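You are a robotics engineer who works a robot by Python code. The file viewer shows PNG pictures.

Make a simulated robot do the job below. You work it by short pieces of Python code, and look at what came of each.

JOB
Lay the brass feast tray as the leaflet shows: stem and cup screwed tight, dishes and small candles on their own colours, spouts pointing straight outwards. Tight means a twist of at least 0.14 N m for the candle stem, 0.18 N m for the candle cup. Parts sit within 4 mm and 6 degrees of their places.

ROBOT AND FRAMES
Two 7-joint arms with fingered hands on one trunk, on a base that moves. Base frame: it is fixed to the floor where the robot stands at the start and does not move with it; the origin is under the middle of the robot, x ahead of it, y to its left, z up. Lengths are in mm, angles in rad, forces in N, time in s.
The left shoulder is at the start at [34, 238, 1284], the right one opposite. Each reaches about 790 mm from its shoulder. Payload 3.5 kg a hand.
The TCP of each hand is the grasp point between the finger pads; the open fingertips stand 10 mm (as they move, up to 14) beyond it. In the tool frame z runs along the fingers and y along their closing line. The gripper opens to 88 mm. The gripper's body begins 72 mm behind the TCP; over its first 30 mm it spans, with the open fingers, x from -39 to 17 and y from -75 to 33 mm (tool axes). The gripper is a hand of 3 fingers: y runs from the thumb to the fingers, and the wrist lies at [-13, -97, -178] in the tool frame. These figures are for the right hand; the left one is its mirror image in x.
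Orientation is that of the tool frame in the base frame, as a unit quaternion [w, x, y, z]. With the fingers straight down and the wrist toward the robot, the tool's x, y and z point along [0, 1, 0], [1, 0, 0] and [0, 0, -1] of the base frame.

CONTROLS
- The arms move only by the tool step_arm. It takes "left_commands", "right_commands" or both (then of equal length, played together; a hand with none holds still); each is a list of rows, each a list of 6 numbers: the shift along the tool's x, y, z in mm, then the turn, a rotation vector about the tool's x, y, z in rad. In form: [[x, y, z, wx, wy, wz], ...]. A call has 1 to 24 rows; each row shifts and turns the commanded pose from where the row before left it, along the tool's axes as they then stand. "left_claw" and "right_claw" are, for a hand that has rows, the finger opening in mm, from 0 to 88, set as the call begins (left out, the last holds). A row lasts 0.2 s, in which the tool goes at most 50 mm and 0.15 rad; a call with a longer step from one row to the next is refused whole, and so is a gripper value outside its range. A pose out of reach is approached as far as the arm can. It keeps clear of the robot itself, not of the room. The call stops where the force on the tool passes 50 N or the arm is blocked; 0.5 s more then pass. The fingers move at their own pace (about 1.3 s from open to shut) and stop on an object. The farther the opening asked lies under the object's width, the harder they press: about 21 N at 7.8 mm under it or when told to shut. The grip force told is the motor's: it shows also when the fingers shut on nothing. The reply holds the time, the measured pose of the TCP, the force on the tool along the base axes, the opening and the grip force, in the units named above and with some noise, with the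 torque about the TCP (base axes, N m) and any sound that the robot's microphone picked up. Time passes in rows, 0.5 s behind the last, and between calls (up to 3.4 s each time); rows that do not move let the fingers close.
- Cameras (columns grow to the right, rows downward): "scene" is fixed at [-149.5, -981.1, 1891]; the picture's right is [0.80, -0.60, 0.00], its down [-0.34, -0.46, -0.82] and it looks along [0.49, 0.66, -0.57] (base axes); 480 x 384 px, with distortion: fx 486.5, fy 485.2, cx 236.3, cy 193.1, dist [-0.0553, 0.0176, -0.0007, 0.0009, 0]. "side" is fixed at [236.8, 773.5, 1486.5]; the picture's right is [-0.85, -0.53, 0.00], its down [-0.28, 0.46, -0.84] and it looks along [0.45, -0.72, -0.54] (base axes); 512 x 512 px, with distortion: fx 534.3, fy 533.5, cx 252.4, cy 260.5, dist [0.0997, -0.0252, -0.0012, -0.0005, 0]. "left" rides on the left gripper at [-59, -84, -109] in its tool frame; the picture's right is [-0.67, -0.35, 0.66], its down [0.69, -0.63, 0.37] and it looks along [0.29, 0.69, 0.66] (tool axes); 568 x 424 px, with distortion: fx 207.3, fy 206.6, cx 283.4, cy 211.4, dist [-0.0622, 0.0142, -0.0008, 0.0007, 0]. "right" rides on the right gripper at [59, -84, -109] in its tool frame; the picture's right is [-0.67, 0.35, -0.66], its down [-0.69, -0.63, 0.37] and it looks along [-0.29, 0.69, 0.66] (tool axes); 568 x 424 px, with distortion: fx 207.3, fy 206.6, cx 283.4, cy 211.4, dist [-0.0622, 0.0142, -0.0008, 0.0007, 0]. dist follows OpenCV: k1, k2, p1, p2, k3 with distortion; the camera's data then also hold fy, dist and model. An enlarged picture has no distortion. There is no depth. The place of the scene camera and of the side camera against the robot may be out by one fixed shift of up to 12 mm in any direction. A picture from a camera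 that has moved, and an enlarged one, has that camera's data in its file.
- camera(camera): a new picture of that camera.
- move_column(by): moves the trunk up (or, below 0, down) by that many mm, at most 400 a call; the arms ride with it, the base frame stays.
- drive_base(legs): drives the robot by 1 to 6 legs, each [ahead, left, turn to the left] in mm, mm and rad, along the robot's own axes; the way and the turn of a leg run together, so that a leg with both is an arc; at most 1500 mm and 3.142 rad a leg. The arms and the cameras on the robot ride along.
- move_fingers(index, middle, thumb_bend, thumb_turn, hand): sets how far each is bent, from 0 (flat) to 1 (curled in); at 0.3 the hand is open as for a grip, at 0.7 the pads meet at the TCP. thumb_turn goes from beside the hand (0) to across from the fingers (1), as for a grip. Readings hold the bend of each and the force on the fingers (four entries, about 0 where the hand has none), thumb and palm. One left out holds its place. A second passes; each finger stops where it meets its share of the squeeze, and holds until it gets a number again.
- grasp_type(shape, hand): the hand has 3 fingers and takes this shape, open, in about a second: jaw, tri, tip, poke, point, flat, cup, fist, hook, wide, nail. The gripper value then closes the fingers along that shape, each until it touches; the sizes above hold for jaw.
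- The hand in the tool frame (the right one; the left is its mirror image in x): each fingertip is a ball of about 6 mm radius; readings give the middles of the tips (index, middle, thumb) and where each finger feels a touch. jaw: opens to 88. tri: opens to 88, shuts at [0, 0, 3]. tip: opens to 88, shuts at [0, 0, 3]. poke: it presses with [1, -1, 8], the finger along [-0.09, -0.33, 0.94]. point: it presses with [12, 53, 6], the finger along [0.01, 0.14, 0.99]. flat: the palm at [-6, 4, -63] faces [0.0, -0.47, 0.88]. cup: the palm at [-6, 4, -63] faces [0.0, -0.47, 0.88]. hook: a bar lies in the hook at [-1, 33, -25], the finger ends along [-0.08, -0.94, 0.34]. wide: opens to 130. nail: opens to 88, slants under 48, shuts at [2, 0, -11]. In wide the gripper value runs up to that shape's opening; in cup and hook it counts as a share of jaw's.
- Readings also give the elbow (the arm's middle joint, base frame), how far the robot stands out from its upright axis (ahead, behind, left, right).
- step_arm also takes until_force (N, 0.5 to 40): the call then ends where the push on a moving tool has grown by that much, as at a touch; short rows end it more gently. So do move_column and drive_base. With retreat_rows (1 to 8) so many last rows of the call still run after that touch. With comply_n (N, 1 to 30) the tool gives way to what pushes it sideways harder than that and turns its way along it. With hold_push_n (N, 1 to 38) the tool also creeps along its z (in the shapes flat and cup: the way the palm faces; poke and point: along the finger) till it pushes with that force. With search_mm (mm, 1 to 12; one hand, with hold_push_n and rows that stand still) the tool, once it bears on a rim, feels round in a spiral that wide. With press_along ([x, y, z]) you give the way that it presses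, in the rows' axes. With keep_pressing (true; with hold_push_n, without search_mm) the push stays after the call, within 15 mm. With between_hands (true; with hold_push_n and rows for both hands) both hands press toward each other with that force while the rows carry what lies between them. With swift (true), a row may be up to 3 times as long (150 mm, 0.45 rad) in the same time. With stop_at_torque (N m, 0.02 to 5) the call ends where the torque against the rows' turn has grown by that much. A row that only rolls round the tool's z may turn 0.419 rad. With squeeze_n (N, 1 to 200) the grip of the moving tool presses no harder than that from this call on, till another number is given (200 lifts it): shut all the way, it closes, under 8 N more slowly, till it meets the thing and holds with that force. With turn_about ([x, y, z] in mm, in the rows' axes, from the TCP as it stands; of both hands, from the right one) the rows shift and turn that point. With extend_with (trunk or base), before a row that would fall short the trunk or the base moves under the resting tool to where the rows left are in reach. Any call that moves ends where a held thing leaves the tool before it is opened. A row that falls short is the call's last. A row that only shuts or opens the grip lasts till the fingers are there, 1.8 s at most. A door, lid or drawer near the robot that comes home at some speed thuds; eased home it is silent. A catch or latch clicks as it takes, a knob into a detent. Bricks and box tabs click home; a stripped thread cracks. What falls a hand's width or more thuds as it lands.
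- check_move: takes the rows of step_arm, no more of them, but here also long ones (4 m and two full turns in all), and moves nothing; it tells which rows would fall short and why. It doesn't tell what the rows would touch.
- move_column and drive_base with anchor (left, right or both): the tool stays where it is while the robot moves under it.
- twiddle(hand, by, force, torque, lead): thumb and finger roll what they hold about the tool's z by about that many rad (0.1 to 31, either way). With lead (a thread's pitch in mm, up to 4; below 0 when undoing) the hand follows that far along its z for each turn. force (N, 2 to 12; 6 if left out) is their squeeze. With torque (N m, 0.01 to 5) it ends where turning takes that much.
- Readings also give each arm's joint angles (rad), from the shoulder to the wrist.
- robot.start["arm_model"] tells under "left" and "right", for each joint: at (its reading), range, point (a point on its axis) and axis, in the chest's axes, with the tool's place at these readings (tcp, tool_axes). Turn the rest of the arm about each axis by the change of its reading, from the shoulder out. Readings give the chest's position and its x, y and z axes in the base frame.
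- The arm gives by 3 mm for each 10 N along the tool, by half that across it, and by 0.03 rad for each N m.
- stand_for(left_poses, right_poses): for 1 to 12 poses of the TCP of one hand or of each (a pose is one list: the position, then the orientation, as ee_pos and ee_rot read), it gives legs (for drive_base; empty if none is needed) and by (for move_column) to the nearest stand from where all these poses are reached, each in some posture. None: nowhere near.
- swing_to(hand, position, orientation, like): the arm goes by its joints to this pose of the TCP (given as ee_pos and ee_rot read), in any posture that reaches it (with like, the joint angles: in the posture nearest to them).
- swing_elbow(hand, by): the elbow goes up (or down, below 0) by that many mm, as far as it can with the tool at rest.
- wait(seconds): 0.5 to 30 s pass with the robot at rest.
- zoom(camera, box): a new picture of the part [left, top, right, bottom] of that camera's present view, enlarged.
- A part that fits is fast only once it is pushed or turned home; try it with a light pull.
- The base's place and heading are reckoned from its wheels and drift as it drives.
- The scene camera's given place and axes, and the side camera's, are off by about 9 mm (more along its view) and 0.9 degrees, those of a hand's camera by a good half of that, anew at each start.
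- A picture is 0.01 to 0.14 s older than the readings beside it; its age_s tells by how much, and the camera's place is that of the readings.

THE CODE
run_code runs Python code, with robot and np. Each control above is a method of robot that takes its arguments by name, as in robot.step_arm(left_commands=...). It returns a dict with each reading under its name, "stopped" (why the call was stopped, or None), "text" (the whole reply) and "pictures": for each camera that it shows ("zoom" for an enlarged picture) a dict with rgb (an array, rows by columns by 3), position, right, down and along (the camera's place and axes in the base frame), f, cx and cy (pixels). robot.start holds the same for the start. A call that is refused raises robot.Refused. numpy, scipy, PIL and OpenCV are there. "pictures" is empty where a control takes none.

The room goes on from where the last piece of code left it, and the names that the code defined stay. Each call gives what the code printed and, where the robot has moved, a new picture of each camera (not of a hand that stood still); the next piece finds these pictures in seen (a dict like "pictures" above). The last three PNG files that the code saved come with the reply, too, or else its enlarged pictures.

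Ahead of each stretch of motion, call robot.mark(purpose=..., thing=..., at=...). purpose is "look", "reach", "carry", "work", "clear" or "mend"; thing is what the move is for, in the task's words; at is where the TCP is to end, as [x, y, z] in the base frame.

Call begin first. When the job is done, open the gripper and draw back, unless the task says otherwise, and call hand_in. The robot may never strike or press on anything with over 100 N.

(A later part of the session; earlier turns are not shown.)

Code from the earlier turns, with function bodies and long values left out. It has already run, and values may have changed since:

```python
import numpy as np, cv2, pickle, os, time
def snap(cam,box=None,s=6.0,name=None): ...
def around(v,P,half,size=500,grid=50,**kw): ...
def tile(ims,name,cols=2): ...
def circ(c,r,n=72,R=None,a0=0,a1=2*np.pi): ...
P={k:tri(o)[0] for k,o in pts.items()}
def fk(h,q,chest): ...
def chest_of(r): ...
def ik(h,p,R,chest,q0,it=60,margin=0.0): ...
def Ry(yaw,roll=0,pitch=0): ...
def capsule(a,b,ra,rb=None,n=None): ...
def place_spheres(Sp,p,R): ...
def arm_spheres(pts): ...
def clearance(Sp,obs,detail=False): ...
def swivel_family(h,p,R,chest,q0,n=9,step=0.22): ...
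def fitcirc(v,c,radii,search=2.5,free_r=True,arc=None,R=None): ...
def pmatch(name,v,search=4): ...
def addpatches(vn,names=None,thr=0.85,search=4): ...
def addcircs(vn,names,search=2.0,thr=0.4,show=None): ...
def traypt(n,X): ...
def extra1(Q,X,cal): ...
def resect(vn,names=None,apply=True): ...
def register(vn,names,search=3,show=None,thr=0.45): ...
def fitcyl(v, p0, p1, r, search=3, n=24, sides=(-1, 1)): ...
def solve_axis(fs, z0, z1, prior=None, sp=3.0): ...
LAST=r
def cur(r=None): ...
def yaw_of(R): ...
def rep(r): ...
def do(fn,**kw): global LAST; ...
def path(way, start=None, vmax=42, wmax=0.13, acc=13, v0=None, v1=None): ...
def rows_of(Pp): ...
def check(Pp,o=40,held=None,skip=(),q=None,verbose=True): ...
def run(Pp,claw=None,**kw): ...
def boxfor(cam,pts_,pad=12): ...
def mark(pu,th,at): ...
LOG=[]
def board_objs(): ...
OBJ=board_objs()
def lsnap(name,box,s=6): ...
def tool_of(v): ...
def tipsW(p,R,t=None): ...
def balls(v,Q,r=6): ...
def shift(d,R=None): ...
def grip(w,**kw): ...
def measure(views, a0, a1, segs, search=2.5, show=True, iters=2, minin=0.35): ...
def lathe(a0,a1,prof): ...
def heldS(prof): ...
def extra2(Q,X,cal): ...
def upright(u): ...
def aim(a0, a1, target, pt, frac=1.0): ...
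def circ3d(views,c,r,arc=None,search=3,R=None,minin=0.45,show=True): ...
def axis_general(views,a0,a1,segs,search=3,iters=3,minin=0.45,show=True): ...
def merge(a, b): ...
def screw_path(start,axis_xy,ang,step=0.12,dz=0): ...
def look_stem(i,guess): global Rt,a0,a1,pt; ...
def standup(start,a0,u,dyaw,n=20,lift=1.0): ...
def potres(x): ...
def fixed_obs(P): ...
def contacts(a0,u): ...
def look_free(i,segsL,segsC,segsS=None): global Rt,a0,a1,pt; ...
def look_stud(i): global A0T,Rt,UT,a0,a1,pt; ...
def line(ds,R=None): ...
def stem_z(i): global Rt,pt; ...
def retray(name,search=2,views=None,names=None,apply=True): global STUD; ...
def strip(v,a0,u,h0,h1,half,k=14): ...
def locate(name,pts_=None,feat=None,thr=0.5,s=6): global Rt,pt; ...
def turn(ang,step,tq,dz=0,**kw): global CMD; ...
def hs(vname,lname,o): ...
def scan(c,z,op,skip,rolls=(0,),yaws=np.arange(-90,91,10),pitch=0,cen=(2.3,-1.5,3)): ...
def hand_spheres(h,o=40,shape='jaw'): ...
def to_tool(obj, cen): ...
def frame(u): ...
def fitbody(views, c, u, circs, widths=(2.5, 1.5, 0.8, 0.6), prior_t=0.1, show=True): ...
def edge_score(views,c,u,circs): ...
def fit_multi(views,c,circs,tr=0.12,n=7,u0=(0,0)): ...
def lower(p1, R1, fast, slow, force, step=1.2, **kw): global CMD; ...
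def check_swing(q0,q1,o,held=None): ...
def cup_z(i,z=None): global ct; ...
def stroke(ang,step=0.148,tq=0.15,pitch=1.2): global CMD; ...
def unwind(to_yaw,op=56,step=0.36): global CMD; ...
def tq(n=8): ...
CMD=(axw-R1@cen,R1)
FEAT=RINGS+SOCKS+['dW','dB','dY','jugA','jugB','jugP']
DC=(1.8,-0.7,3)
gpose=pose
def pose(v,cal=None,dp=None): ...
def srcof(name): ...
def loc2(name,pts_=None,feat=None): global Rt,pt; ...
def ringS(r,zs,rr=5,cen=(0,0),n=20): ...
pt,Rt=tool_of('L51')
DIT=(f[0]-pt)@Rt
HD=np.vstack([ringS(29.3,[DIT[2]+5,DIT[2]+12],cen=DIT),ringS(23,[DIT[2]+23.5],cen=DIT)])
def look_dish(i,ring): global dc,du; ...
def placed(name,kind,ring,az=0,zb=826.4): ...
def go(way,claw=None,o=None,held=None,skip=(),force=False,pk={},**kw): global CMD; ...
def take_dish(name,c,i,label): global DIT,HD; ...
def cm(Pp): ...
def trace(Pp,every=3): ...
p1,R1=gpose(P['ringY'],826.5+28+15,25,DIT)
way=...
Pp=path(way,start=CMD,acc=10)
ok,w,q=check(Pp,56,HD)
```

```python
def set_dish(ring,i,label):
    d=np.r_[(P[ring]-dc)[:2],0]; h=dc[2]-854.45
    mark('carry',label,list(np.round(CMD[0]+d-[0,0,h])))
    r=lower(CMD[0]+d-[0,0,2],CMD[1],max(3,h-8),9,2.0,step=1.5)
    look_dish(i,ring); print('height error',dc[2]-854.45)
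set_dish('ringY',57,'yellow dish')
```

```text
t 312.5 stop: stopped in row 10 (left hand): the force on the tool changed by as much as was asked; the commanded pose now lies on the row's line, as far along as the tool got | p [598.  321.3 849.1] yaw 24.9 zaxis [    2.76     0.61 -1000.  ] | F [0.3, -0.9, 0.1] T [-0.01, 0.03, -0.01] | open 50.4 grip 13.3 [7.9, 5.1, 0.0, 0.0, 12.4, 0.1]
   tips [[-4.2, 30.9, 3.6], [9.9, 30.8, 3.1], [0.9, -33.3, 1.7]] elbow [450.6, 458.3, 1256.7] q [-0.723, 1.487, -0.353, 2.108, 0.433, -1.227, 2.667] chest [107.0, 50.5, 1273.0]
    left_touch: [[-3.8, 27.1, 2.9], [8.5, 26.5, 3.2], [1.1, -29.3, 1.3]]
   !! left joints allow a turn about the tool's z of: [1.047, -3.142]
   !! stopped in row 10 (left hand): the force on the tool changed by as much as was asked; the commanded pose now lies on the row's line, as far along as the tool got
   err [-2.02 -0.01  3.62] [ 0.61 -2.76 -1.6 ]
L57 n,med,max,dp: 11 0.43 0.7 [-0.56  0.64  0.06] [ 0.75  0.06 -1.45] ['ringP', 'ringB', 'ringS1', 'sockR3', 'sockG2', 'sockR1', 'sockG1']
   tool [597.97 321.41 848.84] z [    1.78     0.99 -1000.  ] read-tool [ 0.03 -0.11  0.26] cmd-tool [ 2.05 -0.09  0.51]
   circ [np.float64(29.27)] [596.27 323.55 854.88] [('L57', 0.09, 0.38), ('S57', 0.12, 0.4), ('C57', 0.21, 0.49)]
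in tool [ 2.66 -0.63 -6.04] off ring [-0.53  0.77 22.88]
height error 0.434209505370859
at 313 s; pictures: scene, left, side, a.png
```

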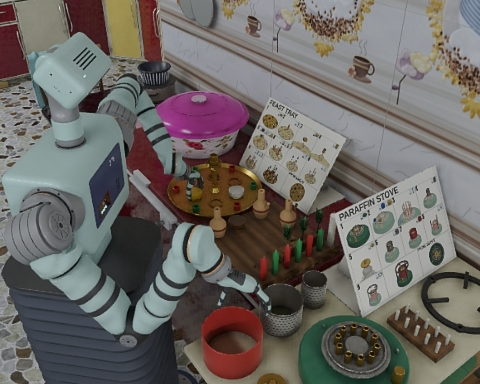

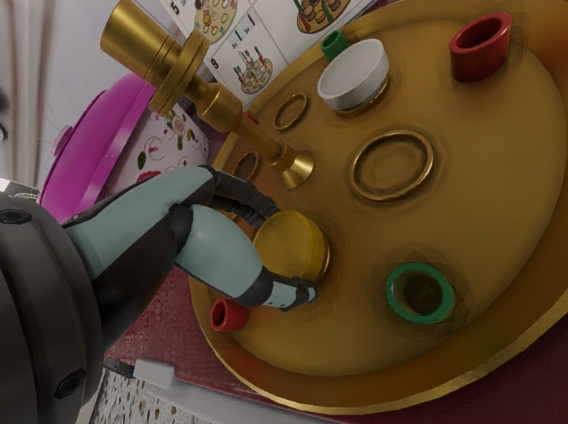

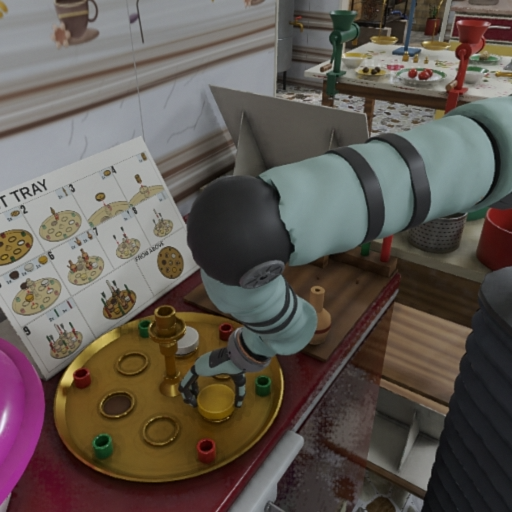

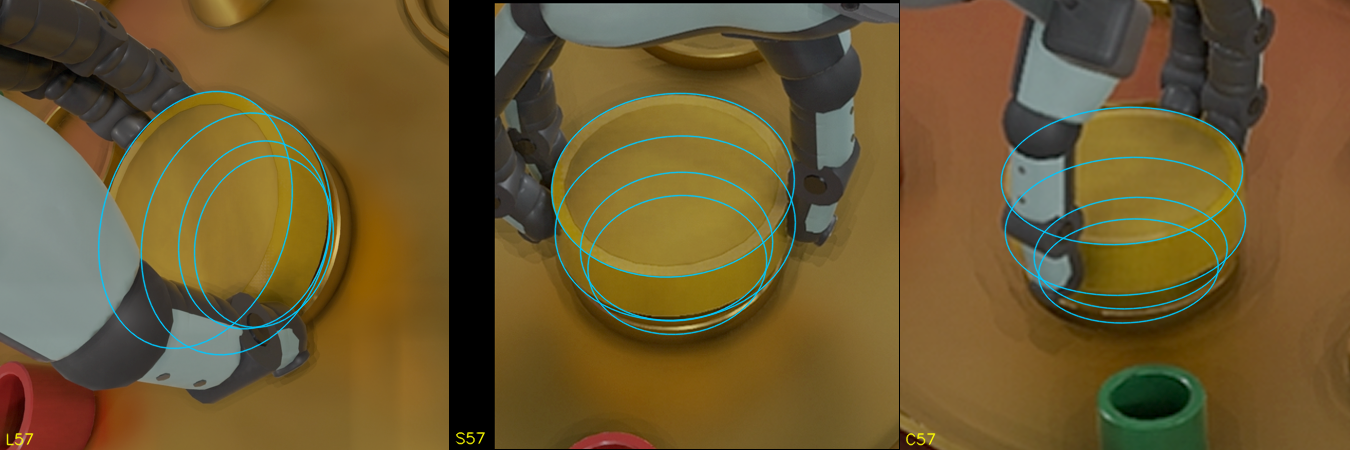

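```python
placed('dY','dish','ringY'); FEAT.remove('ringY')
scan(P['dB'],850.3,80,('dB',),yaws=np.arange(-90,61,10))
for yy in (-55,):
    p1,R1=gpose(P['dB'],880,yy,DC)
    way=[(CMD[0]+[0,0,48],CMD[1],28),([598,235,905],None,45),([625,150,915],Ry(yy+8),40),(np.r_[p1[:2],912],R1,(40,22)),(p1,R1,0)]
    Pp=path(way,start=CMD); ok,w,q=check(Pp,80,None,('dY',)); cm(Pp); trace(Pp,2)
    for y2 in (-45,):
        p2,R2=gpose(P['ringB'],826.5+28+15,y2,(2.3,0,-5))
        a=gpose(P['dB'],850.3,yy,DC)
        way2=[(a[0]+[0,0,60],a[1],40),([700,200,1030],None,80),(np.r_[p2[:2],1030],R2,(70,80)),(p2,R2,0)]
        Pp2=path(way2,start=a,acc=10); check(Pp2,56,HD,('dB',),q=q)
```

```text
roll 0 -90:7rim -80:11rim -70:16 -60:21 -50:15 -40:7jugP -30:-0jugP -20:-6jugP -10:-9jugP 0:-9jugP 10:-5jugP 20:1jugP 30:8jugP 40:7rim 50:3rim 60:1rim
rows 16 ik True {'hand': (6.5, 'pan', 'row4', 51), 'arm': (100.6, 'jugP', 'row16', 0), 'held': (999,)} end elbow [ 528.8   393.62 1238.74] q [ 0.05  1.53 -0.79  2.08  0.51 -0.54  1.21]
every row is in reach
   [600. 321. 849.] 25 True [-0.71  1.49 -0.35  2.1   0.45 -1.23  2.66] [ 455.  459. 1255.]
   [600. 320. 879.] 25 True [-0.83  1.63 -0.26  2.18  0.49 -1.21  2.74] [ 470.  448. 1295.]
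   [599. 289. 900.] 12 True [-0.91  1.76 -0.2   2.26  0.37 -1.13  2.72] [ 488.  430. 1324.]
   [600. 255. 903.] -2 True [-0.84  1.76 -0.25  2.28  0.24 -1.03  2.54] [ 492.  427. 1322.]
   [604. 220. 907.] -17 True [-0.73  1.77 -0.3   2.27  0.15 -0.88  2.33] [ 497.  423. 1321.]
   [613. 187. 911.] -31 True [-0.59  1.77 -0.36  2.23  0.12 -0.69  2.06] [ 502.  418. 1317.]
   [622. 146. 914.] -45 True [-0.31  1.73 -0.53  2.18  0.25 -0.51  1.65] [ 512.  412. 1303.]
   [622.  92. 905.] -54 True [ 0.03  1.61 -0.75  2.13  0.53 -0.54  1.26] [ 529.  396. 1263.]
   [622.  87. 883.] -55 True [ 0.05  1.53 -0.79  2.08  0.51 -0.54  1.21] [ 529.  394. 1239.]
rows 18 ik True {'hand': (19.8, 'jugP', 'row1', 13), 'arm': (48.4, 'pot', 'row18', 0), 'held': (10.7, 'rings', 'row18', 49)} end elbow [ 548.55  372.58 1280.85] q [ 0.66  1.64 -2.2   1.19  0.88  0.88  0.52]
at 313 s; pictures: scene, side
```

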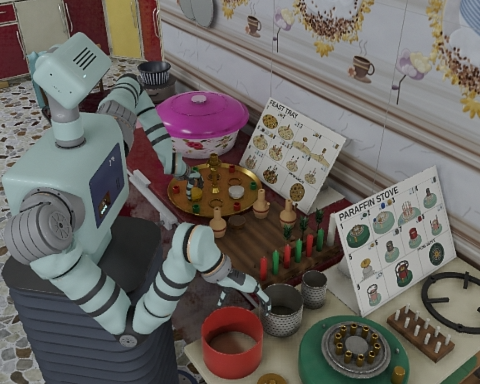

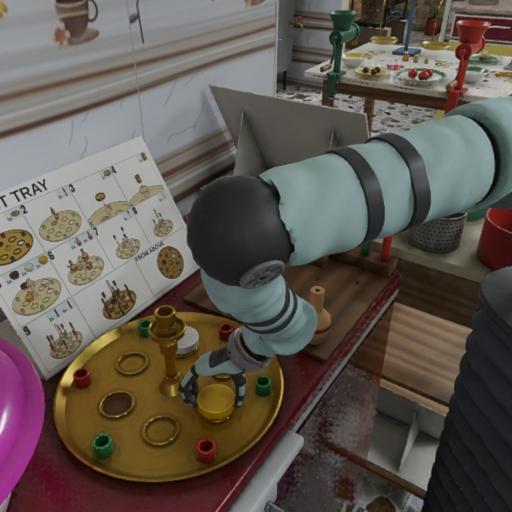

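```python
print(srcof('swivel_family')); print(srcof('ik')); print(srcof('arm_spheres'))
LIM=np.array(robot.start['arm_model']['left']['range'])
def sim(Pp,q,o=40,held=None,skip=(),lab=''):
    obs={k:v for k,v in {**fixed_obs(P),**OBJ}.items() if k not in skip}; c=chest_of(LAST); H=hand_spheres('left',o); q=np.array(q)
    w={'hand':(999,),'arm':(999,),'held':(999,)}; okall=True; mg=(9,0); s6=9; dq=0
    for i,(p,R) in enumerate(Pp):
        qn,ok=ik('left',p,R,c,q); dq=max(dq,np.abs(qn-q).max() if i else 0); q=qn; okall&=ok; pt_=fk('left',q,c)[2]
        m=np.minimum(q-LIM[:,0],LIM[:,1]-q)
        if m.min()<mg[0]: mg=(round(float(m.min()),2),int(m.argmin())+1)
        s6=min(s6,abs(q[5]))
        for nm,Sp in(('hand',place_spheres(H,p,R)),('arm',arm_spheres(pt_)))+((('held',place_spheres(held,p,R)),) if held is not None else ()):
            d=clearance(Sp,obs,True)
            if d[0]<w[nm][0]: w[nm]=(round(float(d[0])),d[1],i)
    print('%-8s n%d ok=%d'%(lab,len(Pp)-1,okall),w,'lim',mg,'|q6|>%.2f dq %.2f'%(s6,dq),'elb',np.round(pt_[3]),np.round(q,1)); return q
c=chest_of(LAST); fam=swivel_family('left',CMD[0],CMD[1],c,np.array(LAST['left_joint angles']))
for q in fam: print(q if not isinstance(q,tuple) else q[0], np.round(fk('left',q if not isinstance(q,tuple) else q[0],c)[2][3]))
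```

```text
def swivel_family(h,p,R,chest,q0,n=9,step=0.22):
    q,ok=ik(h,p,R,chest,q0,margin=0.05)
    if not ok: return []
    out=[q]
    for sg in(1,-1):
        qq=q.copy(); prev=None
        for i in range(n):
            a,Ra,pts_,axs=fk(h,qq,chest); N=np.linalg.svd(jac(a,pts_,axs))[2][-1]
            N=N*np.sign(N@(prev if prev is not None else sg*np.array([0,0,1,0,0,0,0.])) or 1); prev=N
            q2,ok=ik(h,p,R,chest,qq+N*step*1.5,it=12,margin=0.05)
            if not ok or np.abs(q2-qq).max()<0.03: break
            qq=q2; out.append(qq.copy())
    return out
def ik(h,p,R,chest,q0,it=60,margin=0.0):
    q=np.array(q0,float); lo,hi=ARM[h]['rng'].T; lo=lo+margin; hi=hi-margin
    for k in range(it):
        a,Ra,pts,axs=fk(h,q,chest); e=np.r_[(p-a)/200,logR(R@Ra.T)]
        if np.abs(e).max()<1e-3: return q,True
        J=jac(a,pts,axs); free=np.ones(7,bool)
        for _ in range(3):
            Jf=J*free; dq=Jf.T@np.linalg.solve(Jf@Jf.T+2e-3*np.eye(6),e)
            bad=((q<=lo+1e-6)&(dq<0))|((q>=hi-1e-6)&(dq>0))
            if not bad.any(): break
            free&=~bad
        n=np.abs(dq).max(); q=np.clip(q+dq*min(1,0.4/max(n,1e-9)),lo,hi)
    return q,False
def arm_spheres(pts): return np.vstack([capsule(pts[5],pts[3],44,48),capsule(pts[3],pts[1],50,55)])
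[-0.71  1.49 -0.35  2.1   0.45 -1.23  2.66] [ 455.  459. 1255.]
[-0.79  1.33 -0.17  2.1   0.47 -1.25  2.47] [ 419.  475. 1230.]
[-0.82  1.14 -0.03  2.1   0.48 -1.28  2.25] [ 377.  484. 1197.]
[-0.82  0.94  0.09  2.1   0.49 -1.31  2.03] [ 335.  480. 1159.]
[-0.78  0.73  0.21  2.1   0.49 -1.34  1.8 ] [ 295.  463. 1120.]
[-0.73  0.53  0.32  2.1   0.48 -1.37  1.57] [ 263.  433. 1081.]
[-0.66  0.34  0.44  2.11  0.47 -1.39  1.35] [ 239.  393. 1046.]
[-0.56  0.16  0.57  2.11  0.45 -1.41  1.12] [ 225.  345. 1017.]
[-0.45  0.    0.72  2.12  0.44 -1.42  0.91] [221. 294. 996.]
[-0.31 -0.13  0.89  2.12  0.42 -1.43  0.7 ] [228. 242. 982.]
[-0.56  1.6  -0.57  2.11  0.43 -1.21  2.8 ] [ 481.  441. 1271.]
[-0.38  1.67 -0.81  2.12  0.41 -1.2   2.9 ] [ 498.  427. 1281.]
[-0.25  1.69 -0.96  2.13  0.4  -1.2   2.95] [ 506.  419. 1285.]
at 313 s; pictures: none, as the robot has not moved
```

```python
import copy
JC=(2.2,-1.7,3)
def jugS(cen,ztop,az_tool=None):
    # spheres of a held jug; ztop = tool z of its top
    S_=[capsule([cen[0],cen[1],ztop+12],[cen[0],cen[1],ztop+40],12),ringS(21,[ztop+50],7,cen),ringS(29.3,[ztop+62,ztop+74,ztop+86],8,cen),ringS(23,[ztop+101],5,cen)]
    if az_tool is not None: S_.append(np.array([[cen[0]+d*az_tool[0],cen[1]+d*az_tool[1],ztop+h,6] for d,h in((30,52),(35,42),(40,32))]))
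    return np.vstack(S_)
def arc(a,b,zs,lift=None,via=(),bl=70,vy=None):
    w=[(np.r_[a[0][:2],zs],a[1],(min(bl,(zs-a[0][2])*(lift or 0.6)),bl))]
    w+=[(np.r_[v[:2],v[2] if len(v)>2 else zs],None,60) for v in via]
    return w+[(np.r_[b[0][:2],zs],b[1],(bl,min(bl,(zs-b[0][2])*0.65))),(b[0],b[1],0)]
def simall(q0,order,Y):
    global OBJ
    keep=copy.deepcopy(OBJ)
    try:
        h=gpose(P['dB'],880,Y['dB'],DC)
        way=[(CMD[0]+[0,0,48],CMD[1],28),([590,235,905],Ry(12),45),([625,150,915],Ry(Y['dB']+8),40),(np.r_[h[0][:2],912],h[1],(40,22)),(h[0],h[1],0)]
        q=sim(path(way,start=CMD),q0,78,None,('dY',),'to dB')
        a=gpose(P['dB'],850.3,Y['dB'],DC); b=gpose(P['ringB'],870,Y['rB'],(2.3,0,-5)); OBJ.pop('dB')
        q=sim(path(arc(a,b,1025,via=[(665,170)]),start=a,acc=10),q,56,HD,(),'dB>'); placed('dB','dish','ringB'); a=gpose(P['ringB'],854.5,Y['rB'],(2.3,0,-5)); last='dB'; op=72
        for j in order:
            ring,az0,az1={'jugP':('ringP',None,None),'jugA':('ringS1',-89.3,-120.7),'jugB':('ringS2',0.7,119.3)}[j]
            y0=Y[j]; y1=Y[ring] if az0 is None else y0+az1-az0
            h=gpose(P[j],955,y0,JC)
            q=sim(path(arc(a,h,1020),start=a),q,op,None,(last,),'to '+j)
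            a=gpose(P[j],922,y0,JC); OBJ.pop(j); b=gpose(P[ring],922-3.6+15,y1,JC)
            at=None if az0 is None else (np.array([np.cos(np.radians(az0)),np.sin(np.radians(az0)),0])@a[1])[:2]
            q=sim(path(arc(a,b,Y.get('z'+j,1000),via=Y.get('v'+j,())),start=a,acc=10),q,22,jugS(JC,-11,at),(),j+'>')
            placed(j,'jug' if az0 is None else 'sjug',ring,np.radians(az1 or 0)); a=gpose(P[ring],918.4,y1,JC); last=j; op=50
    finally: OBJ=keep
    return q
Y=dict(dB=-58,rB=-45,jugP=-15,ringP=20,jugA=0,jugB=-60,zjugB=1000,vjugB=[(640,60),(600,230),(595,340)],zjugA=975,zjugP=985,vjugP=[(640,150),(770,230)])
for k in (2,4,6):
    print('swivel',k); simall(fam[k],['jugB','jugP','jugA'],Y)
```

```text
swivel 2
to dB    n17 ok=1 {'hand': (11, 'pan', 3), 'arm': (103, 'jugP', 17), 'held': (999,)} lim (0.19, 4) |q6|>0.46 dq 0.22 elb [ 524.  398. 1233.] [-0.   1.5 -0.7  2.1  0.6 -0.5  1. ]
dB>      n19 ok=1 {'hand': (22, 'jugP', 1), 'arm': (49, 'pot', 19), 'held': (11, 'rings', 19)} lim (0.24, 4) |q6|>0.06 dq 0.23 elb [ 538.  386. 1281.] [ 0.4  1.7 -1.9  1.2  0.8  0.8  0.6]
to jugB  n18 ok=0 {'hand': (14, 'rings', 0), 'arm': (41, 'pot', 0), 'held': (999,)} lim (0.0, 1) |q6|>0.09 dq 1.40 elb [ 566.  212. 1399.] [-1.2  2.6  0.3  1.7  1.9  0.2  0.2]
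jugB>    n23 ok=0 {'hand': (26, 'jugA', 0), 'arm': (139, 'cup', 23), 'held': (7, 'jugA', 4)} lim (0.0, 1) |q6|>0.13 dq 0.66 elb [ 564.  237. 1399.] [-1.2  2.6 -0.6  2.   2.9  0.4  0.9]
to jugP  n16 ok=0 {'hand': (18, 'jugP', 16), 'arm': (138, 'cup', 0), 'held': (999,)} lim (0.0, 1) |q6|>0.42 dq 0.24 elb [ 566.  215. 1398.] [-1.2  2.6  0.2  2.5  2.9  1.3 -0.7]
jugP>    n15 ok=0 {'hand': (30, 'pan', 15), 'arm': (114, 'cup', 15), 'held': (10, 'rings', 15)} lim (0.0, 1) |q6|>0.32 dq 0.21 elb [ 566.  230. 1397.] [-1.2  2.6 -0.3  1.7  2.9  0.3  0.4]
to jugA  n12 ok=0 {'hand': (18, 'jugA', 12), 'arm': (113, 'cup', 0), 'held': (999,)} lim (0.0, 1) |q6|>0.26 dq 0.19 elb [ 566.  218. 1398.] [-1.1  2.6  0.1  1.9  2.9  0.6 -0.1]
jugA>    n10 ok=0 {'hand': (51, 'cup', 10), 'arm': (127, 'cup', 10), 'held': (10, 'rings', 10)} lim (0.0, 1) |q6|>0.57 dq 0.23 elb [ 527.  354. 1394.] [-0.7  2.1 -0.5  2.1  2.3  0.6 -0.5]
swivel 4
to dB    n17 ok=1 {'hand': (11, 'pan', 3), 'arm': (103, 'jugP', 17), 'held': (999,)} lim (0.19, 4) |q6|>0.60 dq 0.16 elb [ 494.  416. 1192.] [-0.2  1.3 -0.4  2.   0.9 -0.6  0.7]
dB>      n19 ok=1 {'hand': (22, 'jugP', 1), 'arm': (49, 'pot', 19), 'held': (11, 'rings', 19)} lim (0.12, 1) |q6|>0.56 dq 0.48 elb [ 405.  454. 1147.] [-0.5  1.   0.4  1.2  2.1 -1.  -0.8]
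to jugB  n18 ok=0 {'hand': (14, 'rings', 0), 'arm': (41, 'pot', 0), 'held': (999,)} lim (0.0, 1) |q6|>0.06 dq 1.34 elb [ 566.  212. 1399.] [-1.2  2.6  0.3  1.7  1.9  0.2  0.2]
jugB>    n23 ok=0 {'hand': (26, 'jugA', 0), 'arm': (139, 'cup', 23), 'held': (7, 'jugA', 4)} lim (0.0, 1) |q6|>0.13 dq 0.66 elb [ 564.  237. 1399.] [-1.2  2.6 -0.6  2.   2.9  0.4  0.9]
to jugP  n16 ok=0 {'hand': (18, 'jugP', 16), 'arm': (138, 'cup', 0), 'held': (999,)} lim (0.0, 1) |q6|>0.42 dq 0.24 elb [ 566.  215. 1398.] [-1.2  2.6  0.2  2.5  2.9  1.3 -0.7]
jugP>    n15 ok=0 {'hand': (30, 'pan', 15), 'arm': (114, 'cup', 15), 'held': (10, 'rings', 15)} lim (0.0, 1) |q6|>0.32 dq 0.21 elb [ 566.  230. 1397.] [-1.2  2.6 -0.3  1.7  2.9  0.3  0.4]
to jugA  n12 ok=0 {'hand': (18, 'jugA', 12), 'arm': (113, 'cup', 0), 'held': (999,)} lim (0.0, 1) |q6|>0.26 dq 0.19 elb [ 566.  218. 1398.] [-1.1  2.6  0.1  1.9  2.9  0.6 -0.1]
jugA>    n10 ok=0 {'hand': (51, 'cup', 10), 'arm': (127, 'cup', 10), 'held': (10, 'rings', 10)} lim (0.0, 1) |q6|>0.57 dq 0.23 elb [ 527.  354. 1394.] [-0.7  2.1 -0.5  2.1  2.3  0.6 -0.5]
swivel 6
to dB    n17 ok=1 {'hand': (11, 'pan', 3), 'arm': (103, 'jugP', 17), 'held': (999,)} lim (0.18, 4) |q6|>1.01 dq 0.12 elb [ 422.  412. 1096.] [-0.3  0.9 -0.   2.   1.1 -1.   0.3]
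dB>      n19 ok=1 {'hand': (22, 'jugP', 1), 'arm': (49, 'pot', 19), 'held': (11, 'rings', 19)} lim (0.27, 4) |q6|>0.95 dq 0.16 elb [ 394.  432. 1104.] [-0.4  0.9  0.6  1.2  1.9 -1.2 -0.7]
to jugB  n18 ok=1 {'hand': (14, 'rings', 0), 'arm': (41, 'pot', 0), 'held': (999,)} lim (0.45, 1) |q6|>1.08 dq 0.18 elb [ 543.  326. 1142.] [ 0.3  1.1 -0.3  1.7  1.4 -1.1  0.4]
jugB>    n23 ok=1 {'hand': (26, 'jugA', 0), 'arm': (114, 'cup', 23), 'held': (7, 'jugA', 4)} lim (0.01, 4) |q6|>1.05 dq 0.27 elb [ 356.  485. 1184.] [-0.8  1.   0.5  2.   1.1 -1.8  2.4]
to jugP  n16 ok=0 {'hand': (18, 'jugP', 16), 'arm': (102, 'cup', 0), 'held': (999,)} lim (0.0, 1) |q6|>1.23 dq 0.31 elb [ 566.  218. 1398.] [-1.2  2.5  0.3  2.5  0.6 -1.2  3. ]
jugP>    n15 ok=0 {'hand': (30, 'pan', 15), 'arm': (100, 'cup', 14), 'held': (10, 'rings', 15)} lim (0.0, 1) |q6|>0.34 dq 0.22 elb [ 558.  289. 1387.] [-1.2  2.3 -0.1  1.7  0.6 -0.3  2.8]
to jugA  n12 ok=0 {'hand': (18, 'jugA', 12), 'arm': (100, 'cup', 0), 'held': (999,)} lim (0.0, 1) |q6|>0.33 dq 0.24 elb [ 566.  213. 1399.] [-1.2  2.6  0.3  1.9  0.8 -0.7  2.6]
jugA>    n10 ok=0 {'hand': (51, 'cup', 10), 'arm': (127, 'cup', 10), 'held': (10, 'rings', 10)} lim (0.0, 1) |q6|>0.49 dq 0.50 elb [ 511.  384. 1384.] [-0.2  2.  -1.   2.2 -0.5 -0.5  2.7]
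at 313 s; pictures: none, as the robot has not moved
```

```python
keep=copy.deepcopy(OBJ); OBJ.pop('dB'); placed('dB','dish','ringB')
for j in ('jugP','jugA','jugB'): print(j); scan(P[j],922,52,(j,),yaws=np.arange(-105,91,15))
for g in ('ringP','ringS1','ringS2'): print(g); scan(P[g],918,46,('rings',),yaws=np.arange(-105,91,15))
OBJ=keep
Y=dict(dB=-58,rB=-45,jugP=-75,ringP=-45,jugA=0,jugB=-60,zjugB=985,vjugB=[(650,20),(625,200),(600,330)],zjugA=965,zjugP=965,vjugP=[(640,160),(760,215)])
for k in (7,8):
    print('swivel',k); simall(fam[k],['jugP','jugB','jugA'],Y)
```

```text
jugP
roll 0 -105:84 -90:87 -75:90 -60:95 -45:101 -30:100 -15:94 0:89 15:85 30:83 45:82 60:82 75:82 90:83
jugA
roll 0 -105:28 -90:28 -75:32 -60:33 -45:39 -30:48 -15:59 0:66 15:67 30:60 45:53 60:45 75:39 90:37
jugB
roll 0 -105:15 -90:12jugA -75:12 -60:16 -45:23 -30:30 -15:38 0:45 15:42 30:33 45:25 60:17 75:11jugA 90:10jugA
ringP
roll 0 -105:42 -90:53 -75:46 -60:38 -45:30 -30:24 -15:20 0:19 15:22 30:28 45:35 60:43 75:45 90:44
ringS1
roll 0 -105:22 -90:28 -75:35 -60:43 -45:45 -30:44 -15:42 0:31 15:19 30:10pan 45:6pan 60:9pan 75:11pan 90:14
ringS2
roll 0 -105:19 -90:10pan -75:6pan -60:9pan -45:11pan -30:14 -15:22 0:32 15:42 30:53 45:46 60:38 75:30 90:24
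swivel 7
to dB    n17 ok=1 {'hand': (11, 'pan', 3), 'arm': (103, 'jugP', 17), 'held': (999,)} lim (0.18, 4) |q6|>1.24 dq 0.10 elb [ 382.  382. 1047.] [-0.3  0.7  0.1  2.   1.1 -1.2  0.2]
dB>      n19 ok=1 {'hand': (22, 'jugP', 1), 'arm': (49, 'pot', 19), 'held': (11, 'rings', 19)} lim (0.26, 4) |q6|>1.17 dq 0.15 elb [ 395.  405. 1073.] [-0.3  0.7  0.8  1.2  1.7 -1.4 -0.7]
to jugP  n17 ok=1 {'hand': (14, 'rings', 0), 'arm': (41, 'pot', 0), 'held': (999,)} lim (0.09, 4) |q6|>1.39 dq 0.15 elb [ 371.  415. 1073.] [-0.4  0.7  0.3  2.4  1.5 -1.5  0.1]
jugP>    n14 ok=1 {'hand': (35, 'pan', 14), 'arm': (99, 'cup', 14), 'held': (10, 'rings', 14)} lim (0.17, 4) |q6|>1.39 dq 0.14 elb [ 430.  410. 1101.] [-0.3  0.9  0.7  1.4  1.7 -1.4 -0.3]
to jugB  n14 ok=1 {'hand': (18, 'jugB', 14), 'arm': (86, 'cup', 0), 'held': (999,)} lim (0.71, 4) |q6|>1.36 dq 0.12 elb [ 519.  304. 1090.] [ 0.2  0.9 -0.   1.7  1.3 -1.4  0.3]
jugB>    n22 ok=1 {'hand': (26, 'jugA', 0), 'arm': (114, 'cup', 22), 'held': (10, 'rings', 22)} lim (0.07, 4) |q6|>1.29 dq 0.25 elb [ 322.  437. 1086.] [-0.6  0.7  0.6  2.   0.9 -2.   2.1]
to jugA  n14 ok=1 {'hand': (18, 'jugA', 14), 'arm': (102, 'cup', 0), 'held': (999,)} lim (0.27, 4) |q6|>1.84 dq 0.15 elb [ 483.  338. 1076.] [ 0.   0.9  0.   2.   0.9 -1.8  1.6]
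jugA>    n10 ok=1 {'hand': (51, 'cup', 10), 'arm': (127, 'cup', 10), 'held': (10, 'rings', 10)} lim (0.33, 4) |q6|>0.97 dq 0.22 elb [ 343.  479. 1161.] [-0.8  0.9  0.4  2.1  1.1 -1.   0.5]
swivel 8
to dB    n17 ok=1 {'hand': (11, 'pan', 3), 'arm': (103, 'jugP', 17), 'held': (999,)} lim (0.17, 4) |q6|>1.42 dq 0.10 elb [ 349.  337. 1008.] [-0.3  0.4  0.3  2.   1.2 -1.5  0.1]
dB>      n19 ok=1 {'hand': (22, 'jugP', 1), 'arm': (49, 'pot', 19), 'held': (11, 'rings', 19)} lim (0.25, 4) |q6|>1.38 dq 0.15 elb [ 403.  372. 1048.] [-0.2  0.6  1.   1.2  1.6 -1.6 -0.7]
to jugP  n17 ok=1 {'hand': (14, 'rings', 0), 'arm': (41, 'pot', 0), 'held': (999,)} lim (0.08, 4) |q6|>1.58 dq 0.15 elb [ 336.  360. 1020.] [-0.3  0.5  0.4  2.4  1.5 -1.8  0.1]
jugP>    n14 ok=1 {'hand': (35, 'pan', 14), 'arm': (89, 'cup', 14), 'held': (10, 'rings', 14)} lim (0.17, 4) |q6|>1.67 dq 0.14 elb [ 436.  366. 1061.] [-0.1  0.7  0.9  1.4  1.6 -1.7 -0.3]
to jugB  n14 ok=1 {'hand': (18, 'jugB', 14), 'arm': (78, 'cup', 0), 'held': (999,)} lim (0.7, 4) |q6|>1.64 dq 0.13 elb [ 489.  257. 1042.] [ 0.2  0.6  0.2  1.7  1.3 -1.6  0.2]
jugB>    n22 ok=1 {'hand': (26, 'jugA', 0), 'arm': (114, 'cup', 22), 'held': (10, 'rings', 22)} lim (0.06, 4) |q6|>1.54 dq 0.21 elb [ 317.  356. 1015.] [-0.4  0.4  0.8  2.1  0.7 -2.1  1.8]
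to jugA  n14 ok=1 {'hand': (18, 'jugA', 14), 'arm': (102, 'cup', 0), 'held': (999,)} lim (0.26, 4) |q6|>1.94 dq 0.19 elb [ 447.  289. 1024.] [ 0.1  0.6  0.2  2.   0.8 -1.9  1.4]
jugA>    n10 ok=1 {'hand': (51, 'cup', 10), 'arm': (127, 'cup', 10), 'held': (10, 'rings', 10)} lim (0.32, 4) |q6|>1.29 dq 0.20 elb [ 313.  436. 1083.] [-0.6  0.6  0.6  2.1  1.2 -1.3  0.4]
at 313 s; pictures: none, as the robot has not moved
```

```python
mark('clear','yellow dish',list(np.round(CMD[0]+[-4,-12,45])))
r=grip(72)
r=go([(CMD[0]+[0,0,36],CMD[1],20),(CMD[0]+[-6,-25,46],CMD[1],0)],skip=('dY',))
mark('reach','brown dish',[622,87,883])
r=do('swing_elbow',hand='left',by=float(1010-LAST['left_elbow'][2]))
p1,R1=gpose(P['dB'],880,-58,DC)
way=[([592,235,905],Ry(12),45),([625,150,915],Ry(-50),40),(np.r_[p1[:2],912],R1,(40,22)),(p1,R1,0)]
Pp=path(way,start=CMD); sim(Pp,LAST['left_joint angles'],78); cm(Pp); print(cur()[0]-CMD[0])
```

```text
t 313.9 stop: None | p [598.  321.2 849. ] yaw 24.9 zaxis [    2.76     0.61 -1000.  ] | F [1.0, 0.3, 0.0] T [0.04, 0.01, 0.02] | open 71.7 grip 0.0 [0.0, 0.0, 0.0, 0.0, 0.0, 0.0]
   tips [[-5.5, 41.9, 3.5], [10.2, 42.2, 2.9], [-0.6, -43.3, 1.3]] elbow [454.6, 457.8, 1256.7] q [-0.723, 1.487, -0.353, 2.108, 0.433, -1.227, 2.667] chest [107.0, 50.5, 1273.0]
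    left_mean force: [-0.1, 0.07, -0.12]
   !! left joints allow a turn about the tool's z of: [1.047, -3.142]
rows 5 ik True {'hand': (12.3, 'rings', 'row0', 20), 'arm': (127.4, 'pan', 'row0', 0), 'held': (999,)} end elbow [ 475.81  443.46 1298.46] q [-0.81  1.65 -0.23  2.27  0.58 -1.33  2.77]
t 315.3 stop: None | p [592.3 296.  894.8] yaw 24.9 zaxis [    2.76     0.61 -1000.  ] | F [-0.1, -0.1, -0.1] T [0.0, 0.02, -0.03] | open 71.6 grip 0.1 [0.1, 0.0, 0.1, 0.0, 0.0, 0.0]
   tips [[-5.5, 41.9, 3.5], [10.2, 42.2, 2.9], [-0.6, -43.3, 1.3]] elbow [470.8, 443.8, 1299.7] q [-0.833, 1.635, -0.211, 2.276, 0.567, -1.335, 2.772] chest [107.1, 50.5, 1273.0]
   !! left joints allow a turn about the tool's z of: [0.873, -0.524]
   err [-1.72 -0.31 -0.56] [ 0.61 -2.76 -1.6 ]
t 317.2 stop: None | p [591.2 294.5 895.3] yaw 24.7 zaxis [    1.08     1.68 -1000.  ] | F [0.0, -0.3, -0.4] T [0.02, 0.02, 0.02] | open 71.6 grip 0.0 [0.0, 0.0, 0.0, 0.0, 0.0, 0.0]
   tips [[-5.5, 41.9, 3.5], [10.2, 42.2, 2.9], [-0.6, -43.3, 1.3]] elbow [225.5, 336.3, 1014.3] q [-0.545, 0.141, 0.585, 2.292, 0.536, -1.642, 1.197] chest [106.7, 49.0, 1273.1]
         n16 ok=1 {'hand': (16, 'pan', 0), 'arm': (103, 'jugP', 16), 'held': (999,)} lim (0.18, 4) |q6|>1.23 dq 0.10 elb [ 383.  383. 1050.] [-0.3  0.7  0.1  2.   1.1 -1.2  0.2]
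every row is in reach
[-2.82 -1.81 -0.06]
at 317 s; pictures: scene, left, side
```

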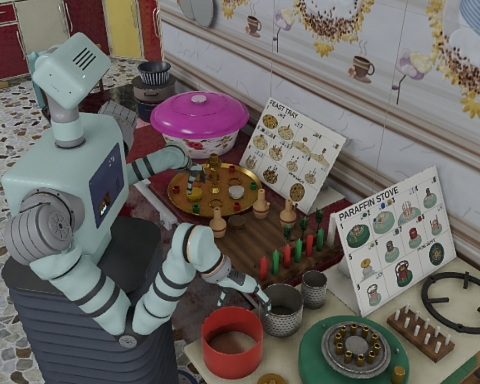

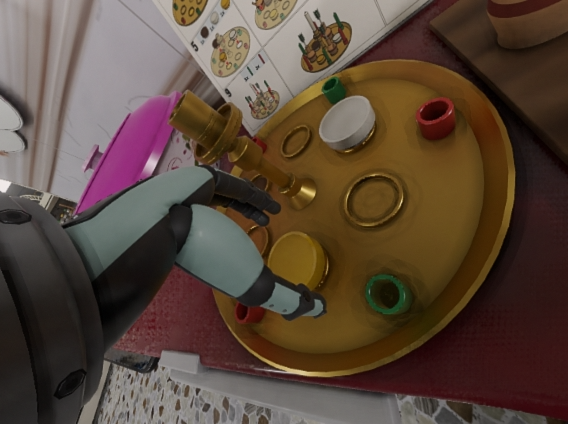

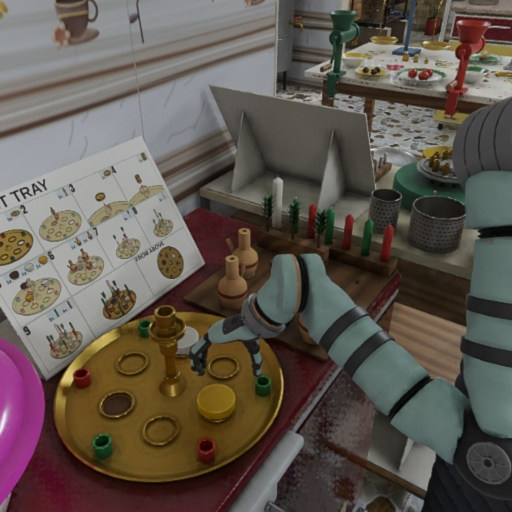

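```python
r=go(way,claw=78)
loc2('L58',pts_=[P['dB']+[0,0,0],P['dB']+[30,0,-20],P['dB']+[-30,0,-20],P['dB']+[0,30,-20],P['dB']+[0,-30,-20]])
f=fitcirc('L58',P['dB'],[29.27],3,free_r=False); print(f,'dish in tool',(f[0]-pt)@Rt)
snap('scene',boxfor('scene',[P['ringY']+[0,0,22]],pad=20),name='C58'); snap('side',boxfor('side',[P['ringY']+[0,0,22]],pad=28),name='S58')
c=circ3d(['C58','S58'],P['ringY']+[0,0,22.4],[29.27],minin=0.25); print('yellow dish off ring',c-P['ringY'])
tile([around('L58',P['dB'],70,size=450,grid=0,curves=[circ(f[0],29.3)])]+[around(v,c,50,size=450,grid=0,curves=[circ(c,29.3)]) for v in('C58','S58')],'a',3)
```

```text
rows 16 ik True {'hand': (15.6, 'pan', 'row0', 29), 'arm': (102.6, 'jugP', 'row16', 0), 'held': (999,)} end elbow [ 382.93  383.07 1049.68] q [-0.31  0.68  0.14  2.04  1.15 -1.23  0.18]
t 320.8 stop: None | p [619.3  85.9 880.9] yaw -58.1 zaxis [    2.47    -1.37 -1000.  ] | F [-0.4, 0.2, -1.0] T [-0.02, 0.01, 0.0] | open 77.3 grip 0.0 [0.0, 0.1, 0.0, 0.0, 0.1, 0.0]
   tips [[-5.4, 44.8, 3.1], [10.4, 44.6, 2.4], [0.2, -45.7, 1.6]] elbow [402.0, 404.3, 1079.2] q [-0.339, 0.831, 0.044, 2.054, 1.107, -1.089, 0.271] chest [106.7, 49.6, 1273.5]
   !! left joints allow a turn about the tool's z of: [4.363, -1.92]
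   err [-2.6  -0.87 -2.1 ] [-1.37 -2.47 -1.08]
L58 n,med,max,dp: 4 0.1 0.2 [-0.33 -0.18  0.33] [ 3.2  -1.09 -0.61] ['sockR1', 'dB', 'jugP']
   tool [619.78  85.55 882.05] z [   3.45    2.98 -999.99] read-tool [-0.48  0.35 -1.15] cmd-tool [2.12 1.23 0.95]
(array([623.37,  88.73, 858.48]), array([29.27]), np.float64(0.35555555555555557)) dish in tool [ 4.62 -0.79 23.59]
   circ [np.float64(29.27)] [596.59 323.25 854.57] [('C58', 0.44, 0.6), ('S58', 0.08, 0.4)]
yellow dish off ring [-0.21  0.48 22.57]
at 321 s; pictures: scene, left, side, a.png
```

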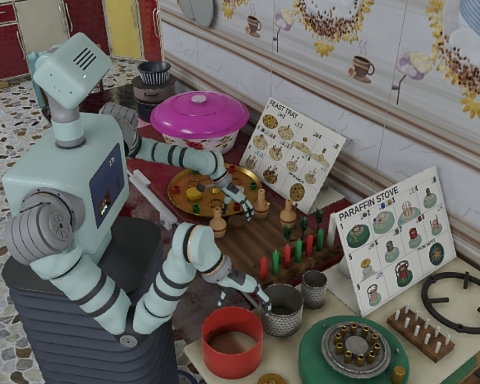

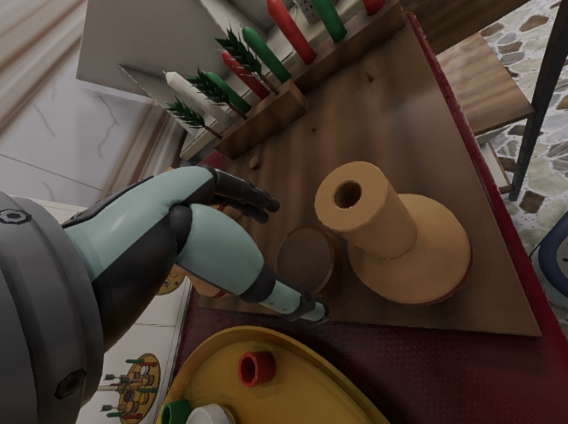

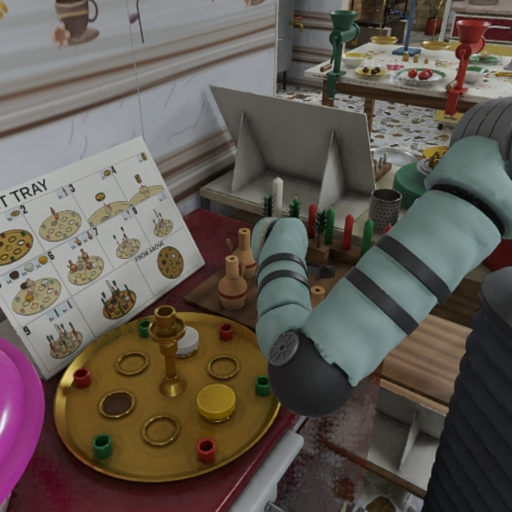

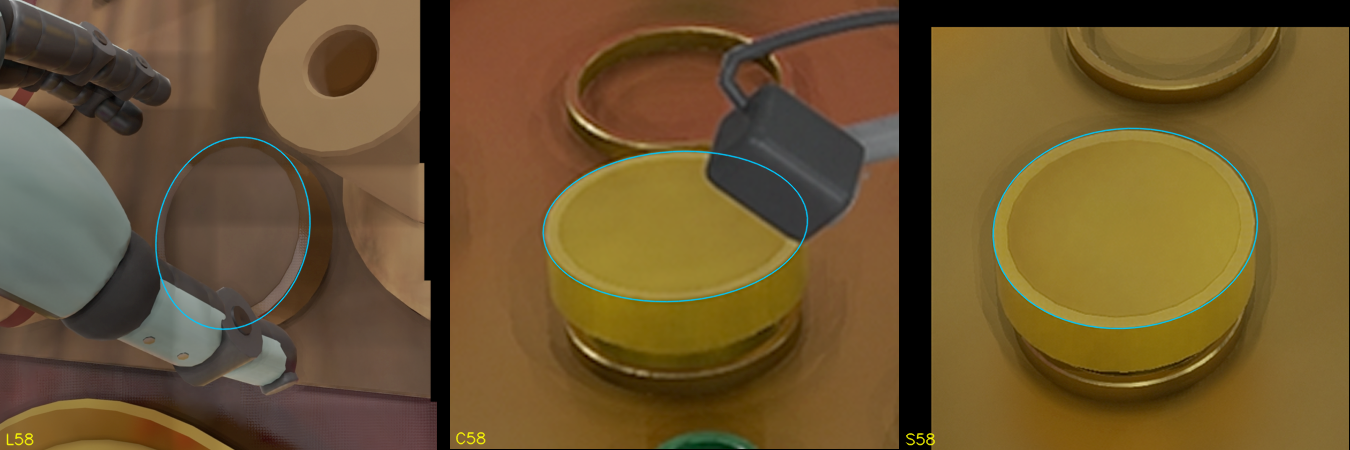

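```python
take_dish('dB',f[0],59,'brown dish')
b=gpose(P['ringB'],826.5+28+15,-45,DIT)
way=arc(CMD,b,1025,via=[(665,170)])
Pp=path(way,start=CMD,acc=10); sim(Pp,LAST['left_joint angles'],56,HD); cm(Pp)
sim(Pp[:-3],LAST['left_joint angles'],56,HD)
for p,R in Pp: print(np.round(p),end=' ')
```

```text
[  2.42   1.63 -28.76]
rows 4 ik True {'hand': (20.6, 'rim', 'row4', 19), 'arm': (80.7, 'jugP', 'row4', 0), 'held': (999,)} end elbow [ 400.86  395.73 1068.43] q [-0.32  0.79  0.01  1.95  1.08 -1.02  0.18]
t 322.0 stop: None | p [622.4  88.  853.2] yaw -58.1 zaxis [    2.47    -1.37 -1000.  ] | F [-0.1, 0.1, -0.4] T [0.0, 0.03, -0.02] | open 77.3 grip 0.1 [0.0, 0.1, 0.0, 0.0, 0.0, 0.1]
   tips [[-5.4, 44.8, 3.1], [10.4, 44.6, 2.4], [0.2, -45.7, 1.6]] elbow [396.7, 397.1, 1067.0] q [-0.33, 0.777, 0.016, 1.965, 1.075, -1.023, 0.175] chest [107.2, 50.3, 1274.1]
   !! left joints allow a turn about the tool's z of: [4.363, -1.571]
   err [-1.92 -0.4  -1.04] [-1.37 -2.47 -1.08]
t 323.5 stop: None | p [622.3  88.3 853.4] yaw -58.1 zaxis [    2.47    -1.37 -1000.  ] | F [0.1, 0.1, 0.6] T [-0.01, 0.01, -0.02] | open 52.7 grip 13.3 [5.4, 3.1, 0.1, 0.0, 8.7, 0.0]
   tips [[-4.9, 31.3, 4.2], [10.5, 32.3, 3.4], [-0.3, -32.7, 3.5]] elbow [395.8, 394.8, 1068.2] q [-0.33, 0.777, 0.016, 1.967, 1.075, -1.023, 0.176] chest [107.0, 50.4, 1274.1]
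    left_mean force: [0.05, 0.33, 0.08]
    left_touch: [[-5.8, 28.8, 3.8], [8.8, 28.1, 3.1], [-0.3, -28.3, 2.6]]
   !! left joints allow a turn about the tool's z of: [4.363, -1.571]
dish in tool [ 1.44  0.88 -4.67] 0.4444444444444444
         n19 ok=1 {'hand': (24, 'rings', 19), 'arm': (48, 'pot', 19), 'held': (10, 'rings', 19)} lim (0.27, 4) |q6|>1.03 dq 0.15 elb [ 394.  423. 1093.] [-0.4  0.8  0.7  1.2  1.8 -1.3 -0.7]
every row is in reach
         n16 ok=1 {'hand': (25, 'jugP', 1), 'arm': (76, 'pot', 16), 'held': (19, 'cup', 12)} lim (0.27, 4) |q6|>1.03 dq 0.15 elb [ 388.  439. 1112.] [-0.5  0.9  0.7  1.3  1.9 -1.3 -0.6]
[624.  88. 854.] [624.  88. 862.] [624.  88. 880.] [624.  88. 907.] [624.  88. 944.] [626.  91. 986.] [ 635.  110. 1020.] [ 653.  146. 1025.] [ 668.  185. 1025.] [ 681.  225. 1025.] [ 692.  264. 1025.] [ 704.  304. 1025.] [ 715.  344. 1024.] [ 726.  380. 1009.] [731. 397. 972.] [731. 399. 935.] [731. 399. 906.] [731. 399. 884.] [731. 399. 871.] [731. 399. 865.]
at 323 s; pictures: scene, left, side, 1662_zoom.png, 1663_zoom.png, 1664_zoom.png
```

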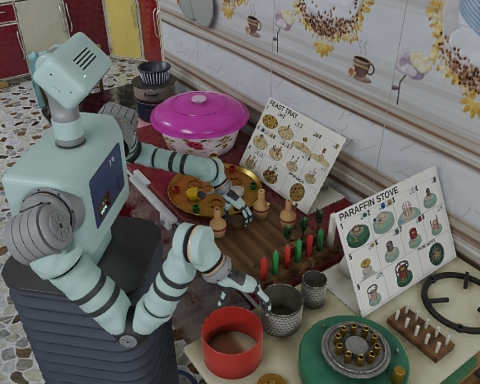

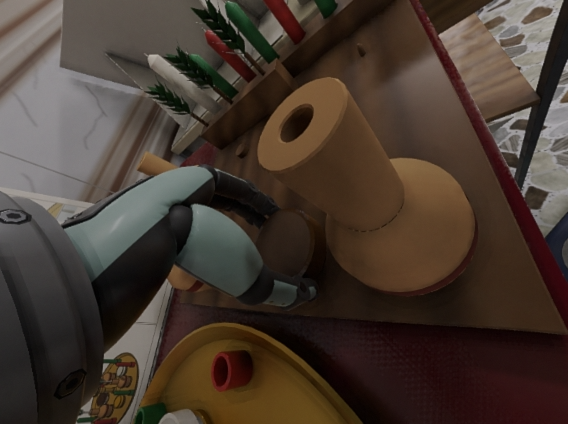

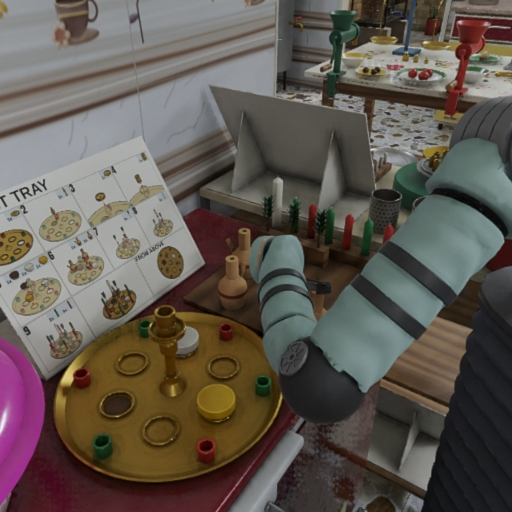

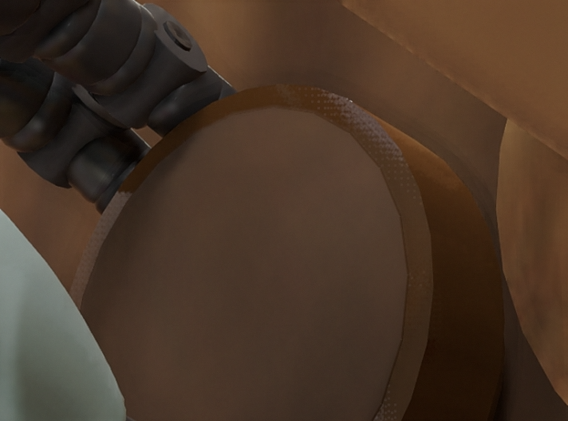

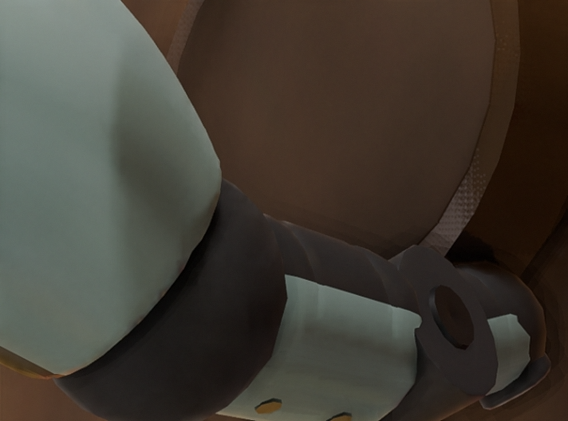

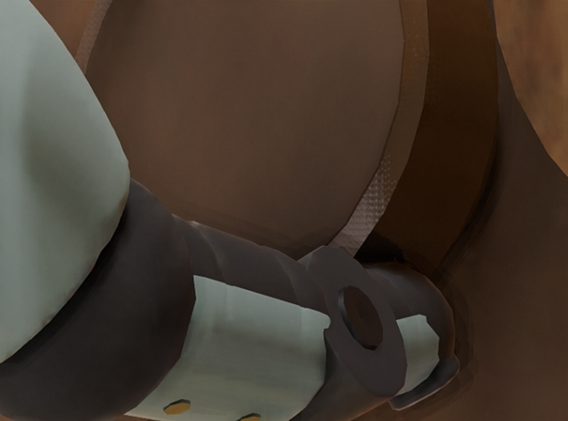

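```python
way=arc(CMD,b,1031,via=[(665,170)])
mark('carry','brown dish',list(np.round(b[0]-[0,0,15])))
r=go(way,held=HD,pk=dict(acc=10))
look_dish(60,'ringB')
```

```text
rows 20 ik True {'hand': (23.5, 'rings', 'row20', 20), 'arm': (47.9, 'pot', 'row20', 0), 'held': (9.9, 'rings', 'row20', 42)} end elbow [ 393.94  421.   1091.51] q [-0.39  0.8   0.71  1.18  1.8  -1.29 -0.71]
t 327.9 stop: None | p [729.7 398.4 864.2] yaw -45.3 zaxis [    0.76    -1.85 -1000.  ] | F [0.1, -0.9, -0.8] T [0.0, 0.02, -0.01] | open 51.1 grip 12.4 [7.1, 4.8, 0.0, 0.1, 11.6, 0.1]
   tips [[-5.1, 31.8, 3.0], [8.8, 31.3, 2.7], [-0.3, -32.7, 3.5]] elbow [388.8, 419.4, 1090.6] q [-0.396, 0.789, 0.723, 1.192, 1.805, -1.302, -0.71] chest [107.9, 51.2, 1272.6]
    left_touch: [[-4.0, 27.8, 2.8], [8.9, 28.3, 2.8], [0.9, -28.5, 3.0]]
   !! left joints allow a turn about the tool's z of: [0.873, -3.491]
   err [-1.42 -0.19 -0.63] [-1.85 -0.77 -5.82]
L60 n,med,max,dp: 10 0.26 0.9 [-0.05 -0.03  0.29] [-1.57 -1.56  0.08] ['ringP', 'ringS2', 'ringS1', 'sockG3', 'sockR1', 'sockG1']
   tool [729.93 397.76 864.45] z [   3.68   -2.35 -999.99] read-tool [-0.23  0.64 -0.25] cmd-tool [1.19 0.83 0.37]
   circ [np.float64(29.27)] [729.65 399.56 872.11] [('L60', 0.01, 0.37), ('S60', 0.01, 0.34), ('C60', 2.95, 0.23)]
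in tool [ 1.08 -1.44 -7.66] off ring [-3.11  0.57 40.11]
at 328 s; pictures: scene, left, side, a.png
```

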